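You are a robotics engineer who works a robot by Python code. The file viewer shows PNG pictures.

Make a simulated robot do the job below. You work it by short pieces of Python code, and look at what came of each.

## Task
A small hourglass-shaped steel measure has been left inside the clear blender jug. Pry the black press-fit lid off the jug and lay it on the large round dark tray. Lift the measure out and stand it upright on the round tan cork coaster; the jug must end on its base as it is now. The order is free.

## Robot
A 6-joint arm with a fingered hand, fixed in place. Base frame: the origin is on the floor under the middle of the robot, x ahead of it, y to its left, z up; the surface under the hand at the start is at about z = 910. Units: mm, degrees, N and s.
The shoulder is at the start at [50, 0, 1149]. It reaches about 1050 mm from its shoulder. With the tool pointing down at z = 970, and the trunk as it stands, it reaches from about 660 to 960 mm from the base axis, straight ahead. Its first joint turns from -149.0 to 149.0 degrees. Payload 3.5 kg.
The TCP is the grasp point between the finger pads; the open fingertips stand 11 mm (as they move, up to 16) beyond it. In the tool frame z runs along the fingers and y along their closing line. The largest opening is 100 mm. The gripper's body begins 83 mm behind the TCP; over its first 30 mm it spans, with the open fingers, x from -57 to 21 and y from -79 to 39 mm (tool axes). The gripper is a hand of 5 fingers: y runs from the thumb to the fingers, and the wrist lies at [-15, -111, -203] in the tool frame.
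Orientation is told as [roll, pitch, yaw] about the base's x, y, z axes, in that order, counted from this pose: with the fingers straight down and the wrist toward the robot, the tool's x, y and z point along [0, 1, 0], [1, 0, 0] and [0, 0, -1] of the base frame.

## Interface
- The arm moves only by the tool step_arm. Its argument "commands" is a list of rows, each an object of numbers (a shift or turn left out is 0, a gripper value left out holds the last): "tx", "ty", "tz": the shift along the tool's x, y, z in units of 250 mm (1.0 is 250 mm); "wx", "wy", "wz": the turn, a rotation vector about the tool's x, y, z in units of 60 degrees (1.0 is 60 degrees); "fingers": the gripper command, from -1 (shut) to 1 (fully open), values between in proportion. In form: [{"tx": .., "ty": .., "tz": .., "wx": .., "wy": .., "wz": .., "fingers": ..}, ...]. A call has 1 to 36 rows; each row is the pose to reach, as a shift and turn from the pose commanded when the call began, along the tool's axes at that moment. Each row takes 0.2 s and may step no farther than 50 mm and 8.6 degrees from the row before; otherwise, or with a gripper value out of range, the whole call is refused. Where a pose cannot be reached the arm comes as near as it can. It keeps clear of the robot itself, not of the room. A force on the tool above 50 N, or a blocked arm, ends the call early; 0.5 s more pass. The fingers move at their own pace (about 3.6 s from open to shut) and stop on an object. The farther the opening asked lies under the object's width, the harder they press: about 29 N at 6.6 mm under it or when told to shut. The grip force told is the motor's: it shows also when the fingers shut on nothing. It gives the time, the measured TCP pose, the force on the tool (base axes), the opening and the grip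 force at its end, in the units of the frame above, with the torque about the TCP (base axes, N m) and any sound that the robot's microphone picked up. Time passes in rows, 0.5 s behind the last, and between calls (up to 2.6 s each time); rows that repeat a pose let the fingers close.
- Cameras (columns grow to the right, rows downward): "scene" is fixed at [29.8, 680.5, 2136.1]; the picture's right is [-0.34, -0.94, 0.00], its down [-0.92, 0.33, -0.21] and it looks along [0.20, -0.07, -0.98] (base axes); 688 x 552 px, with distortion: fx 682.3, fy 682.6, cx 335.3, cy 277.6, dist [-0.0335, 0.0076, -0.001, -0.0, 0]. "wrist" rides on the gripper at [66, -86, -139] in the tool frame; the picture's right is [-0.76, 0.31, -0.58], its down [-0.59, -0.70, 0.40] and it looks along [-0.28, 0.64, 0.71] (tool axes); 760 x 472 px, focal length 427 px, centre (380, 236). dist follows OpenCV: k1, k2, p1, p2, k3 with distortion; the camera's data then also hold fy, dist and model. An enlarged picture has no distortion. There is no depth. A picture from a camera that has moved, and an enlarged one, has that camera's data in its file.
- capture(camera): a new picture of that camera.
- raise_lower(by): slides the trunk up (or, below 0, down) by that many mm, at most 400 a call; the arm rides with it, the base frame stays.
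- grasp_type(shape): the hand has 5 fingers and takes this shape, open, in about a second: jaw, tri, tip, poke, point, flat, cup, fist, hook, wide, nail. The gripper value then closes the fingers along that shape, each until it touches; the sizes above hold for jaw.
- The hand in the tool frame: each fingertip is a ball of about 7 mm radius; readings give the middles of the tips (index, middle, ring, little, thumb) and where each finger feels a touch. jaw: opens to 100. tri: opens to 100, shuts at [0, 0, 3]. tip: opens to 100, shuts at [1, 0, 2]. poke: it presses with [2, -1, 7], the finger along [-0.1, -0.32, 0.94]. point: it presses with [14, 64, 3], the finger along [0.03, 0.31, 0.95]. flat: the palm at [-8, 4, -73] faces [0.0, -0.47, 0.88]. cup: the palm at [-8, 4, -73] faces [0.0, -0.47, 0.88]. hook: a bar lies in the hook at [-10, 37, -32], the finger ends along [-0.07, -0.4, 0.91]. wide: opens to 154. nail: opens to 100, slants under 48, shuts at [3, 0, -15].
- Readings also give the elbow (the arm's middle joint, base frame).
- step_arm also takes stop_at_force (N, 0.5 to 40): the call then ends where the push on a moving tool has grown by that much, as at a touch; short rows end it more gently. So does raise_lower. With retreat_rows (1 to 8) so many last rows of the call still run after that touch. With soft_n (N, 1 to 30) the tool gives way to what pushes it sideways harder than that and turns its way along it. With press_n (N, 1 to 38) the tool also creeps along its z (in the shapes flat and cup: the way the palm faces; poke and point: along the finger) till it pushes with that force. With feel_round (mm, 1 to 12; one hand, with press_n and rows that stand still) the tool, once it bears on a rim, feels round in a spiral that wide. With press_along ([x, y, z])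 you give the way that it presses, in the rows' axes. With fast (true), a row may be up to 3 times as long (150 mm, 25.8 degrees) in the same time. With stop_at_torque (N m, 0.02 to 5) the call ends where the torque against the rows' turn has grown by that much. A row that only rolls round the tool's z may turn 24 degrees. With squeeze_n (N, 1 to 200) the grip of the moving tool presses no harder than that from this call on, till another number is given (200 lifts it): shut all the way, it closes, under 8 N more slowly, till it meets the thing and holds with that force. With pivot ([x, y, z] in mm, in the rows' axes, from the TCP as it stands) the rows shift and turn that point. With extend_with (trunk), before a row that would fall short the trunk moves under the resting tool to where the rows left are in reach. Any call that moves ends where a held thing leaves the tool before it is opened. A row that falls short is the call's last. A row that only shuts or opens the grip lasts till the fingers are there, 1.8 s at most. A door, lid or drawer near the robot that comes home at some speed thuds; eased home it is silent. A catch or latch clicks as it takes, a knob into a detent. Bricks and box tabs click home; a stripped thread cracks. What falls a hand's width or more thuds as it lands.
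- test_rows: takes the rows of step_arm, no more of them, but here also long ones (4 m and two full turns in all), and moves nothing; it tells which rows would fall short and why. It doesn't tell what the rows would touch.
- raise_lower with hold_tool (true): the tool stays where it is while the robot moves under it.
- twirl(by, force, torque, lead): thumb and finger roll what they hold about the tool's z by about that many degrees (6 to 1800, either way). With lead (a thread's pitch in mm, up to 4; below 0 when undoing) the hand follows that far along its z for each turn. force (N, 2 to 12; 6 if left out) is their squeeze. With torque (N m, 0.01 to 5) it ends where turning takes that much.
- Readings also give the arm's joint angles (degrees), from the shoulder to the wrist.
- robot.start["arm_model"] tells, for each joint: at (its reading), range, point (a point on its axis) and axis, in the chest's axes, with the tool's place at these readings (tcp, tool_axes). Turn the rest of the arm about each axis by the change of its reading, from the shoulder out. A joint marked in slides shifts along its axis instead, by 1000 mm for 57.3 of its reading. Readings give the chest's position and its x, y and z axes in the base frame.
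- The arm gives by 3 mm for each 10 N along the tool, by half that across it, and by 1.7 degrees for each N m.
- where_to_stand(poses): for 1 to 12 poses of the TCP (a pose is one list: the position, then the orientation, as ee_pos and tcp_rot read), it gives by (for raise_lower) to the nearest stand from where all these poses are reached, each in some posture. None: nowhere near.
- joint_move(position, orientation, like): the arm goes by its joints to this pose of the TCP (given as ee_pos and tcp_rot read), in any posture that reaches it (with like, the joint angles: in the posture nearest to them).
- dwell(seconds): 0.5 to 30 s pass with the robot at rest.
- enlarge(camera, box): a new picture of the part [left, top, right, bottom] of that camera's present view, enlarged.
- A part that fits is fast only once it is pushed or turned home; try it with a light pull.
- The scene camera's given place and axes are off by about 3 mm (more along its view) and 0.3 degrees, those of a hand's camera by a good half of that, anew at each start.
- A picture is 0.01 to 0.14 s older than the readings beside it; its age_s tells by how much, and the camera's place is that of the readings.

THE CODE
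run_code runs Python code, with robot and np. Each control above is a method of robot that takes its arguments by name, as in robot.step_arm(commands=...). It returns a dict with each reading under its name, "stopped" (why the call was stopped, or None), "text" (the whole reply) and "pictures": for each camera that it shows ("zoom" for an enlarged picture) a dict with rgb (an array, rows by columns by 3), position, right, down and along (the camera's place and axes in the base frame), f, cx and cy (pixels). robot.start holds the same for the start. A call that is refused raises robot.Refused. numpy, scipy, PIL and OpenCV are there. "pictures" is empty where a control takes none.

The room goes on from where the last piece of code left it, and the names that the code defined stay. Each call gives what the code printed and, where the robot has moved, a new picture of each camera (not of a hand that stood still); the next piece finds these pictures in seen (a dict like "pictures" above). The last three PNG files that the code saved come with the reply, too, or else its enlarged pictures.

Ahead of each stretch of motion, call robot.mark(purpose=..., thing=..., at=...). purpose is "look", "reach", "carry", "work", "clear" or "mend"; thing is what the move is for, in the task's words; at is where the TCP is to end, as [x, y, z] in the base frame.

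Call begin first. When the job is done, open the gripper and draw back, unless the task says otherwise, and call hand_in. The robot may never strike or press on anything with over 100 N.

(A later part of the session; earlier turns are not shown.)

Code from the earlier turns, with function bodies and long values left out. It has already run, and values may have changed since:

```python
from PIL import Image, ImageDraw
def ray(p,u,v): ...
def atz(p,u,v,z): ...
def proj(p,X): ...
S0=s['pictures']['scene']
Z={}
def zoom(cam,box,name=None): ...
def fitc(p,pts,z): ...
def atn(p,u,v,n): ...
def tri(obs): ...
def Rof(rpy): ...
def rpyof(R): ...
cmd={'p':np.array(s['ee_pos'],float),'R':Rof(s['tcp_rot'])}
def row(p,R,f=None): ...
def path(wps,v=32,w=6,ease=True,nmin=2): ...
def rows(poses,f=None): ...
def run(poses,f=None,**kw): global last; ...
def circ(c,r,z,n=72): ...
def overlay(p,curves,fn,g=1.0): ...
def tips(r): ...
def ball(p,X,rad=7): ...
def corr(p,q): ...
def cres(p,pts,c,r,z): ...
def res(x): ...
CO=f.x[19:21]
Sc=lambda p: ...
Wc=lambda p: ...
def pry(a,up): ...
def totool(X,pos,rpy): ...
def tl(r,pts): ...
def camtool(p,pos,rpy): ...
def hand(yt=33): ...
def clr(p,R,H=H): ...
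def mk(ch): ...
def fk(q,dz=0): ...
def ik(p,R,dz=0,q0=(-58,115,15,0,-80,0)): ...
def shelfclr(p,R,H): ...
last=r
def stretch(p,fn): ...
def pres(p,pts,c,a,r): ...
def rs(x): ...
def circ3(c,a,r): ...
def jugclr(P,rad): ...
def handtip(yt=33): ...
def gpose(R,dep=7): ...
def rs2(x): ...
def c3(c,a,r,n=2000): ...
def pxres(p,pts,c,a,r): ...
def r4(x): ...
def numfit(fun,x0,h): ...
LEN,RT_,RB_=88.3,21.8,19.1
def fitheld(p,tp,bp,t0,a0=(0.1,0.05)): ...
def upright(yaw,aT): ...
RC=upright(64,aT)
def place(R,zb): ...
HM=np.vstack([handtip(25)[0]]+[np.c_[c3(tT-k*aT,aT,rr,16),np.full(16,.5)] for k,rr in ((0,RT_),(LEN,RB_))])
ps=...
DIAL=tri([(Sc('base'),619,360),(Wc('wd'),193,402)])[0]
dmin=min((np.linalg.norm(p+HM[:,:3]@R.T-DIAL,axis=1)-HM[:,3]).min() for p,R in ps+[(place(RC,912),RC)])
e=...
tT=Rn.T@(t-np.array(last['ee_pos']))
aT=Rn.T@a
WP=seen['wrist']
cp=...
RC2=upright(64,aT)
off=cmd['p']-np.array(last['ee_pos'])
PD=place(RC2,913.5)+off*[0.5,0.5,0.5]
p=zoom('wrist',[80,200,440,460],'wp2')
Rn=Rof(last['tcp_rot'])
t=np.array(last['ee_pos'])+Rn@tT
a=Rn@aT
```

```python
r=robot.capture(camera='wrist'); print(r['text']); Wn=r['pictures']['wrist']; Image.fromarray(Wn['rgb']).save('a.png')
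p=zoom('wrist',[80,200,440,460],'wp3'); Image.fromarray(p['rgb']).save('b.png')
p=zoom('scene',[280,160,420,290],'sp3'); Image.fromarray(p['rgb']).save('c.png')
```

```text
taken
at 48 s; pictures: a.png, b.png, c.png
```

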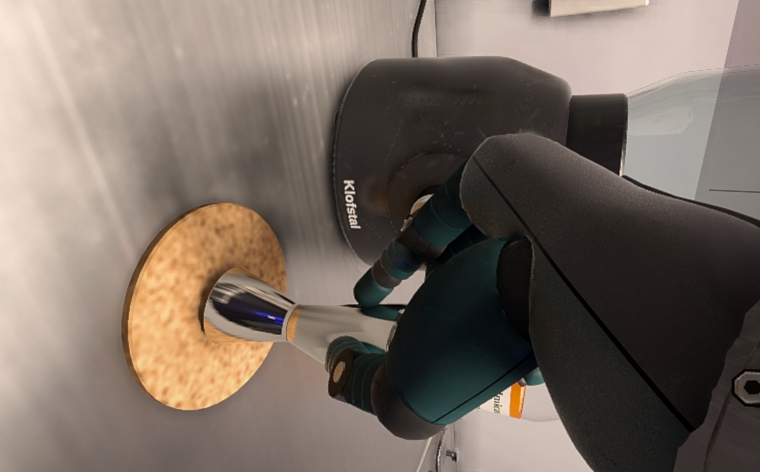

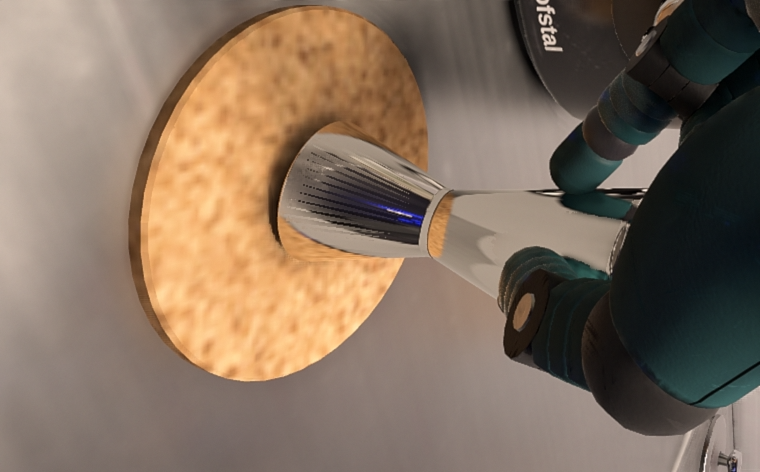

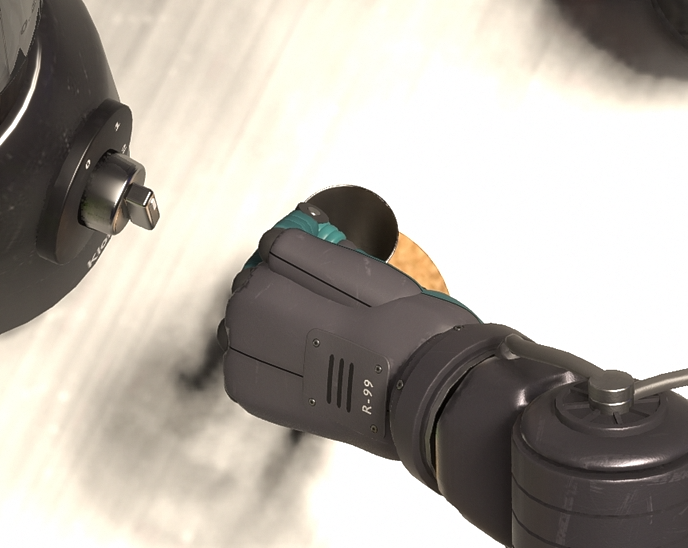

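```python
bp=[(335,122),(315,133),(298,152),(285,178),(278,210),(280,238),(290,256)]
tps=[(312,196),(328,187),(347,185),(368,190),(385,202),(396,220),(399,240),(393,257)]
tpw=[(625,222),(614,243),(608,268)]
def fn(x):
    a=np.array([x[3],x[4],1]);a/=np.linalg.norm(a)
    return pxres(Sc('sp3'),tps,x[:3],a,RT_)+pxres(Wc('wp3'),bp,x[:3]-LEN*a,a,RB_)+pxres(Wc('wp3'),tpw,x[:3],a,RT_)
g=numfit(fn,[348,538,1004,0.15,-0.03],[.05,.05,.05,.002,.002]); t=g.x[:3]; a=np.array([g.x[3],g.x[4],1]);a/=np.linalg.norm(a)
print(t,a*100,np.degrees(np.arccos(a[2])),t-LEN*a,np.abs(g.fun).max(),c3(t-LEN*a,a,RB_)[:,2].min())
print(tips(last))
for X in tips(last)[[0,4]]:
    d=X-t; print('depth',-d@a,'radial',d-(d@a)*a,np.linalg.norm(d-(d@a)*a))
overlay(Wc('wp3'),[c3(t,a,RT_,60),c3(t-LEN*a,a,RB_,60)]+[ball(Wc('wp3'),X) for X in tips(last)[[0,4]]],'a.png')
overlay(Sc('sp3'),[c3(t,a,RT_,60),c3(t-LEN*a,a,RB_,60)]+[ball(Sc('sp3'),X) for X in tips(last)[[0,4]]],'b.png')
```

```text
[ 343.3  538.3 1005. ] [11.1 -5.  99.3] 6.998535926483558 [333.5 542.7 917.3] 1.7009903809820337 915.0004306363847
[[ 331.5  557.8  988.7]
 [ 298.9  544.6 1034.1]
 [ 305.3  539.  1049.1]
 [ 308.3  539.5 1060.5]
 [ 317.8  530.2  993.1]]
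depth 18.46733529987832 radial [-9.7 18.6  2. ] 21.047360781192385
depth 14.23046594016448 radial [-23.9  -8.8   2.2] 25.613187731012687
at 48 s; pictures: a.png, b.png
```

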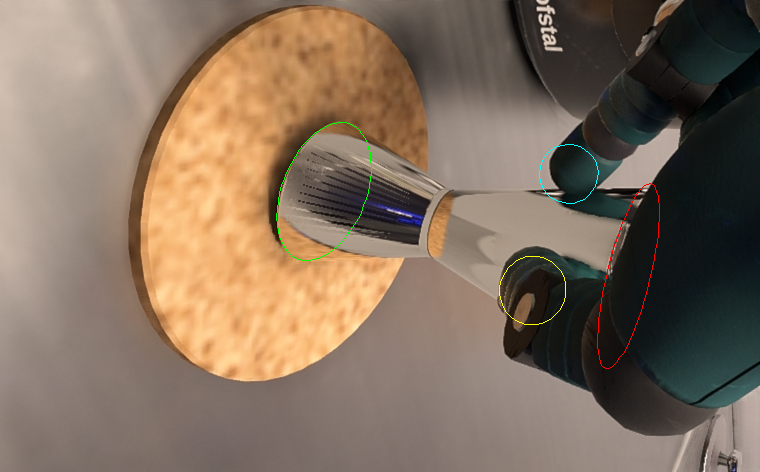

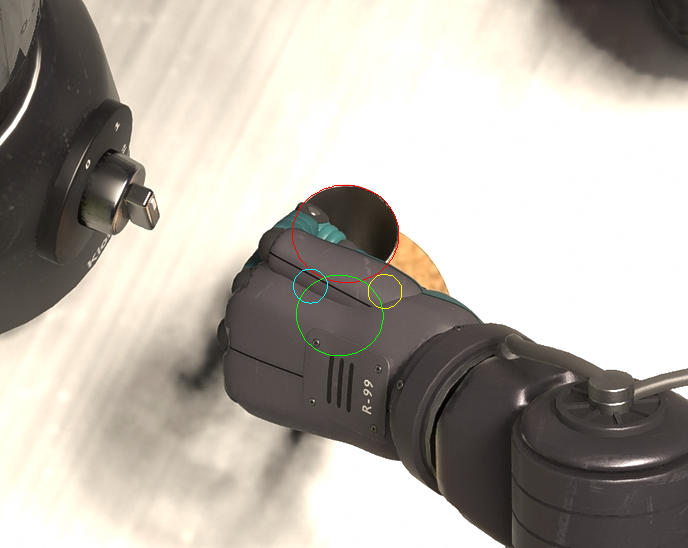

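```python
P0=cmd['p'].copy(); hx=np.array([np.cos(np.radians(154)),np.sin(np.radians(154)),0])
END=P0+hx*85+[0,0,105]
robot.mark(purpose='clear',thing='hourglass-shaped steel measure',at=END.tolist())
ps=[(P0+hx*d,RC2) for d in (1,2,3.5,5.5,8,11,15)]
fs=[0.2]*7
keep=dict(cmd); cmd['p']=ps[-1][0]
ps2=path([(P0+hx*40+[0,0,20],RC2),(END,RC2)],v=20); cmd.update(keep)
t_=robot.test_rows(commands=rows(ps+ps2)); print(t_['text'])
assert t_['text'].startswith('every row')
r=run(ps+ps2,fs+[0.4]*2+[1.0]*(len(ps2)-2))
```

```text
every row is in reach
fingertips at the last pose, as now bent (base frame): [[256.0, 597.0, 1094.0], [224.0, 584.0, 1138.0], [229.0, 578.0, 1153.0], [232.0, 579.0, 1165.0], [242.0, 570.0, 1097.0]]
clock: 51.4
ee_pos: [251.1, 585.9, 1098.9]
tcp_rot: [-38.5, 2.8, 64.1]
ft_force: [-0.3, 0.3, -0.3]
wrist_torque: [-0.02, 0.04, -0.03]
gripper_width: 99.7
grip_force: 0.0
shape: tip
fingertips: [[0.1, 55.2, -1.0], [-9.1, -11.6, -31.8], [-24.5, -16.9, -41.9], [-34.7, -16.7, -48.9], [-0.4, -57.8, 2.8]]
joint angles: [-84.1, 102.9, 0.0, 4.4, -42.6, -77.7, 5.7]
elbow: [97.0, 442.6, 1246.2]
joints allow a turn about the tool's z of: [80.0, -60.0]
trunk travel left (down, up): [-644.0, 66.0]
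chest position: [-2.1, 2.8, 1148.6]
chest axes: [[1.0, 0.0, 0.0017], [0.0, 1.0, -0.0019], [-0.0017, 0.0019, 1.0]]
at 51 s; pictures: scene, wrist
```

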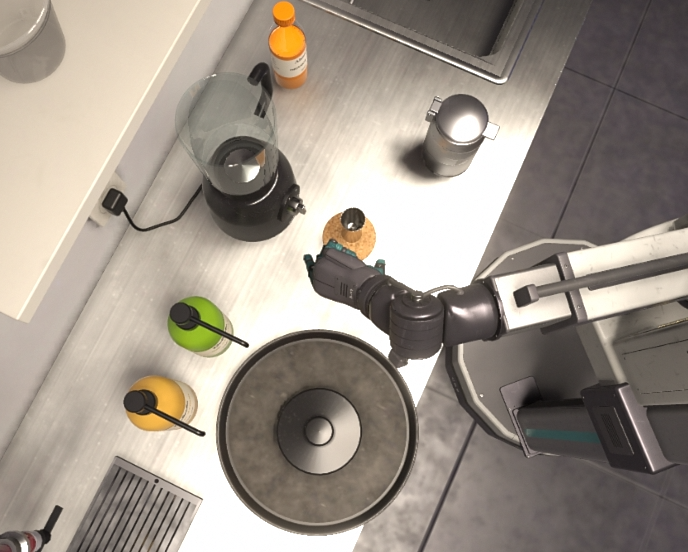

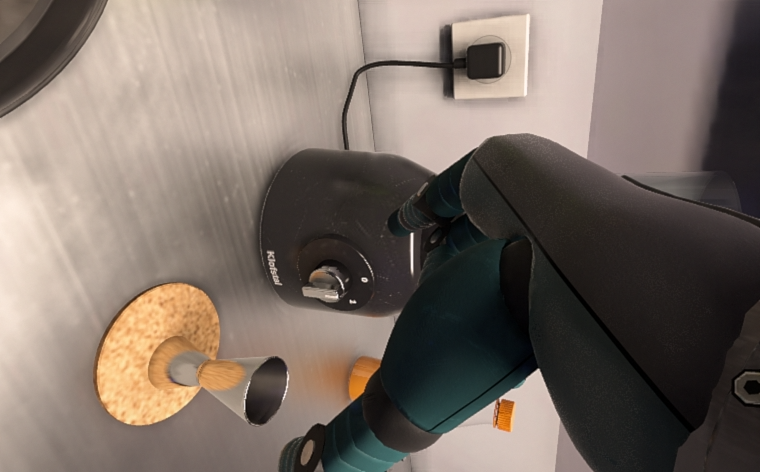

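```python
p=zoom('wrist',[80,270,320,440],'wf')
c=np.array([333.5,542.7])
overlay(Wc(p),[circ(c,RB_,915),circ(c,RT_,915+LEN),circ(CO,49.7,914)],'a.png')
p=zoom('scene',[195,140,310,245],'basef')
Image.fromarray(np.hstack([Z['base']['rgb'],p['rgb']])).save('b.png')
d=np.abs(seen['scene']['rgb'].astype(int)-S0['rgb'].astype(int)).clip(0,85)*3
Image.fromarray(d.astype(np.uint8)).save('c.png')
```

```text
at 51 s; pictures: a.png, b.png, c.png
```

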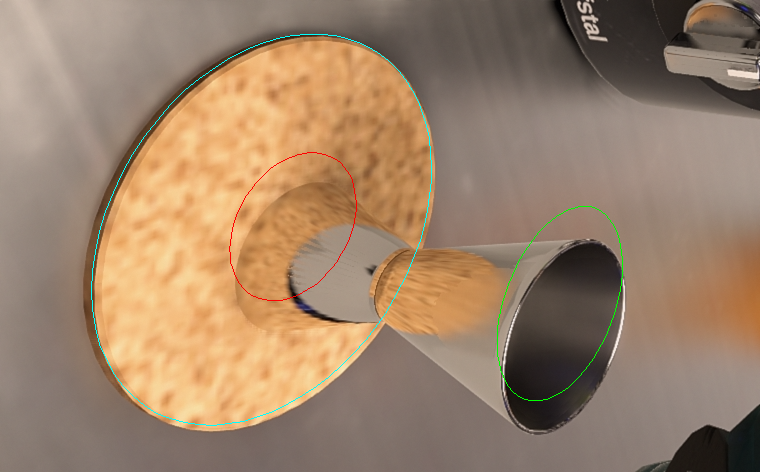

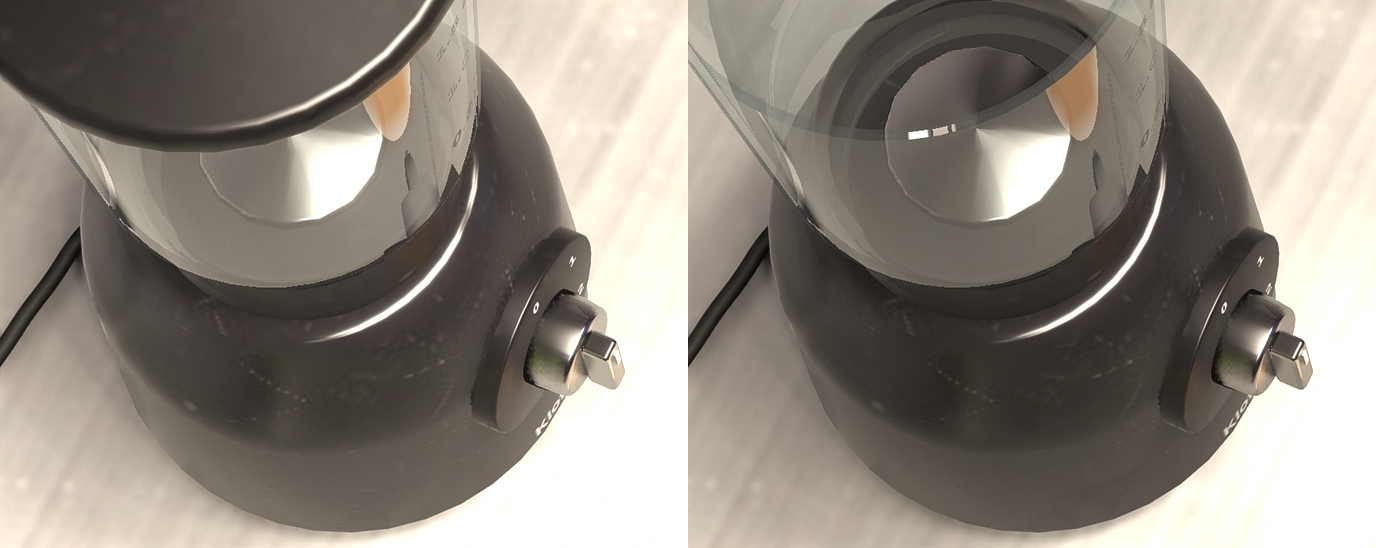

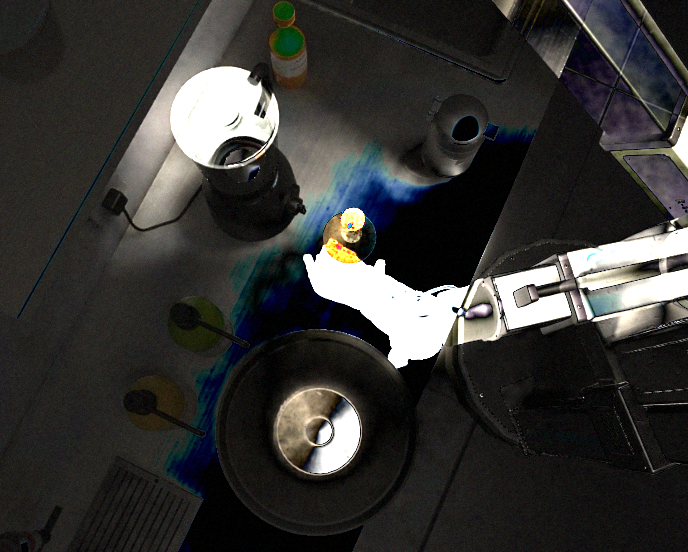

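Request:
hand_in()

```text
Handed in.
```

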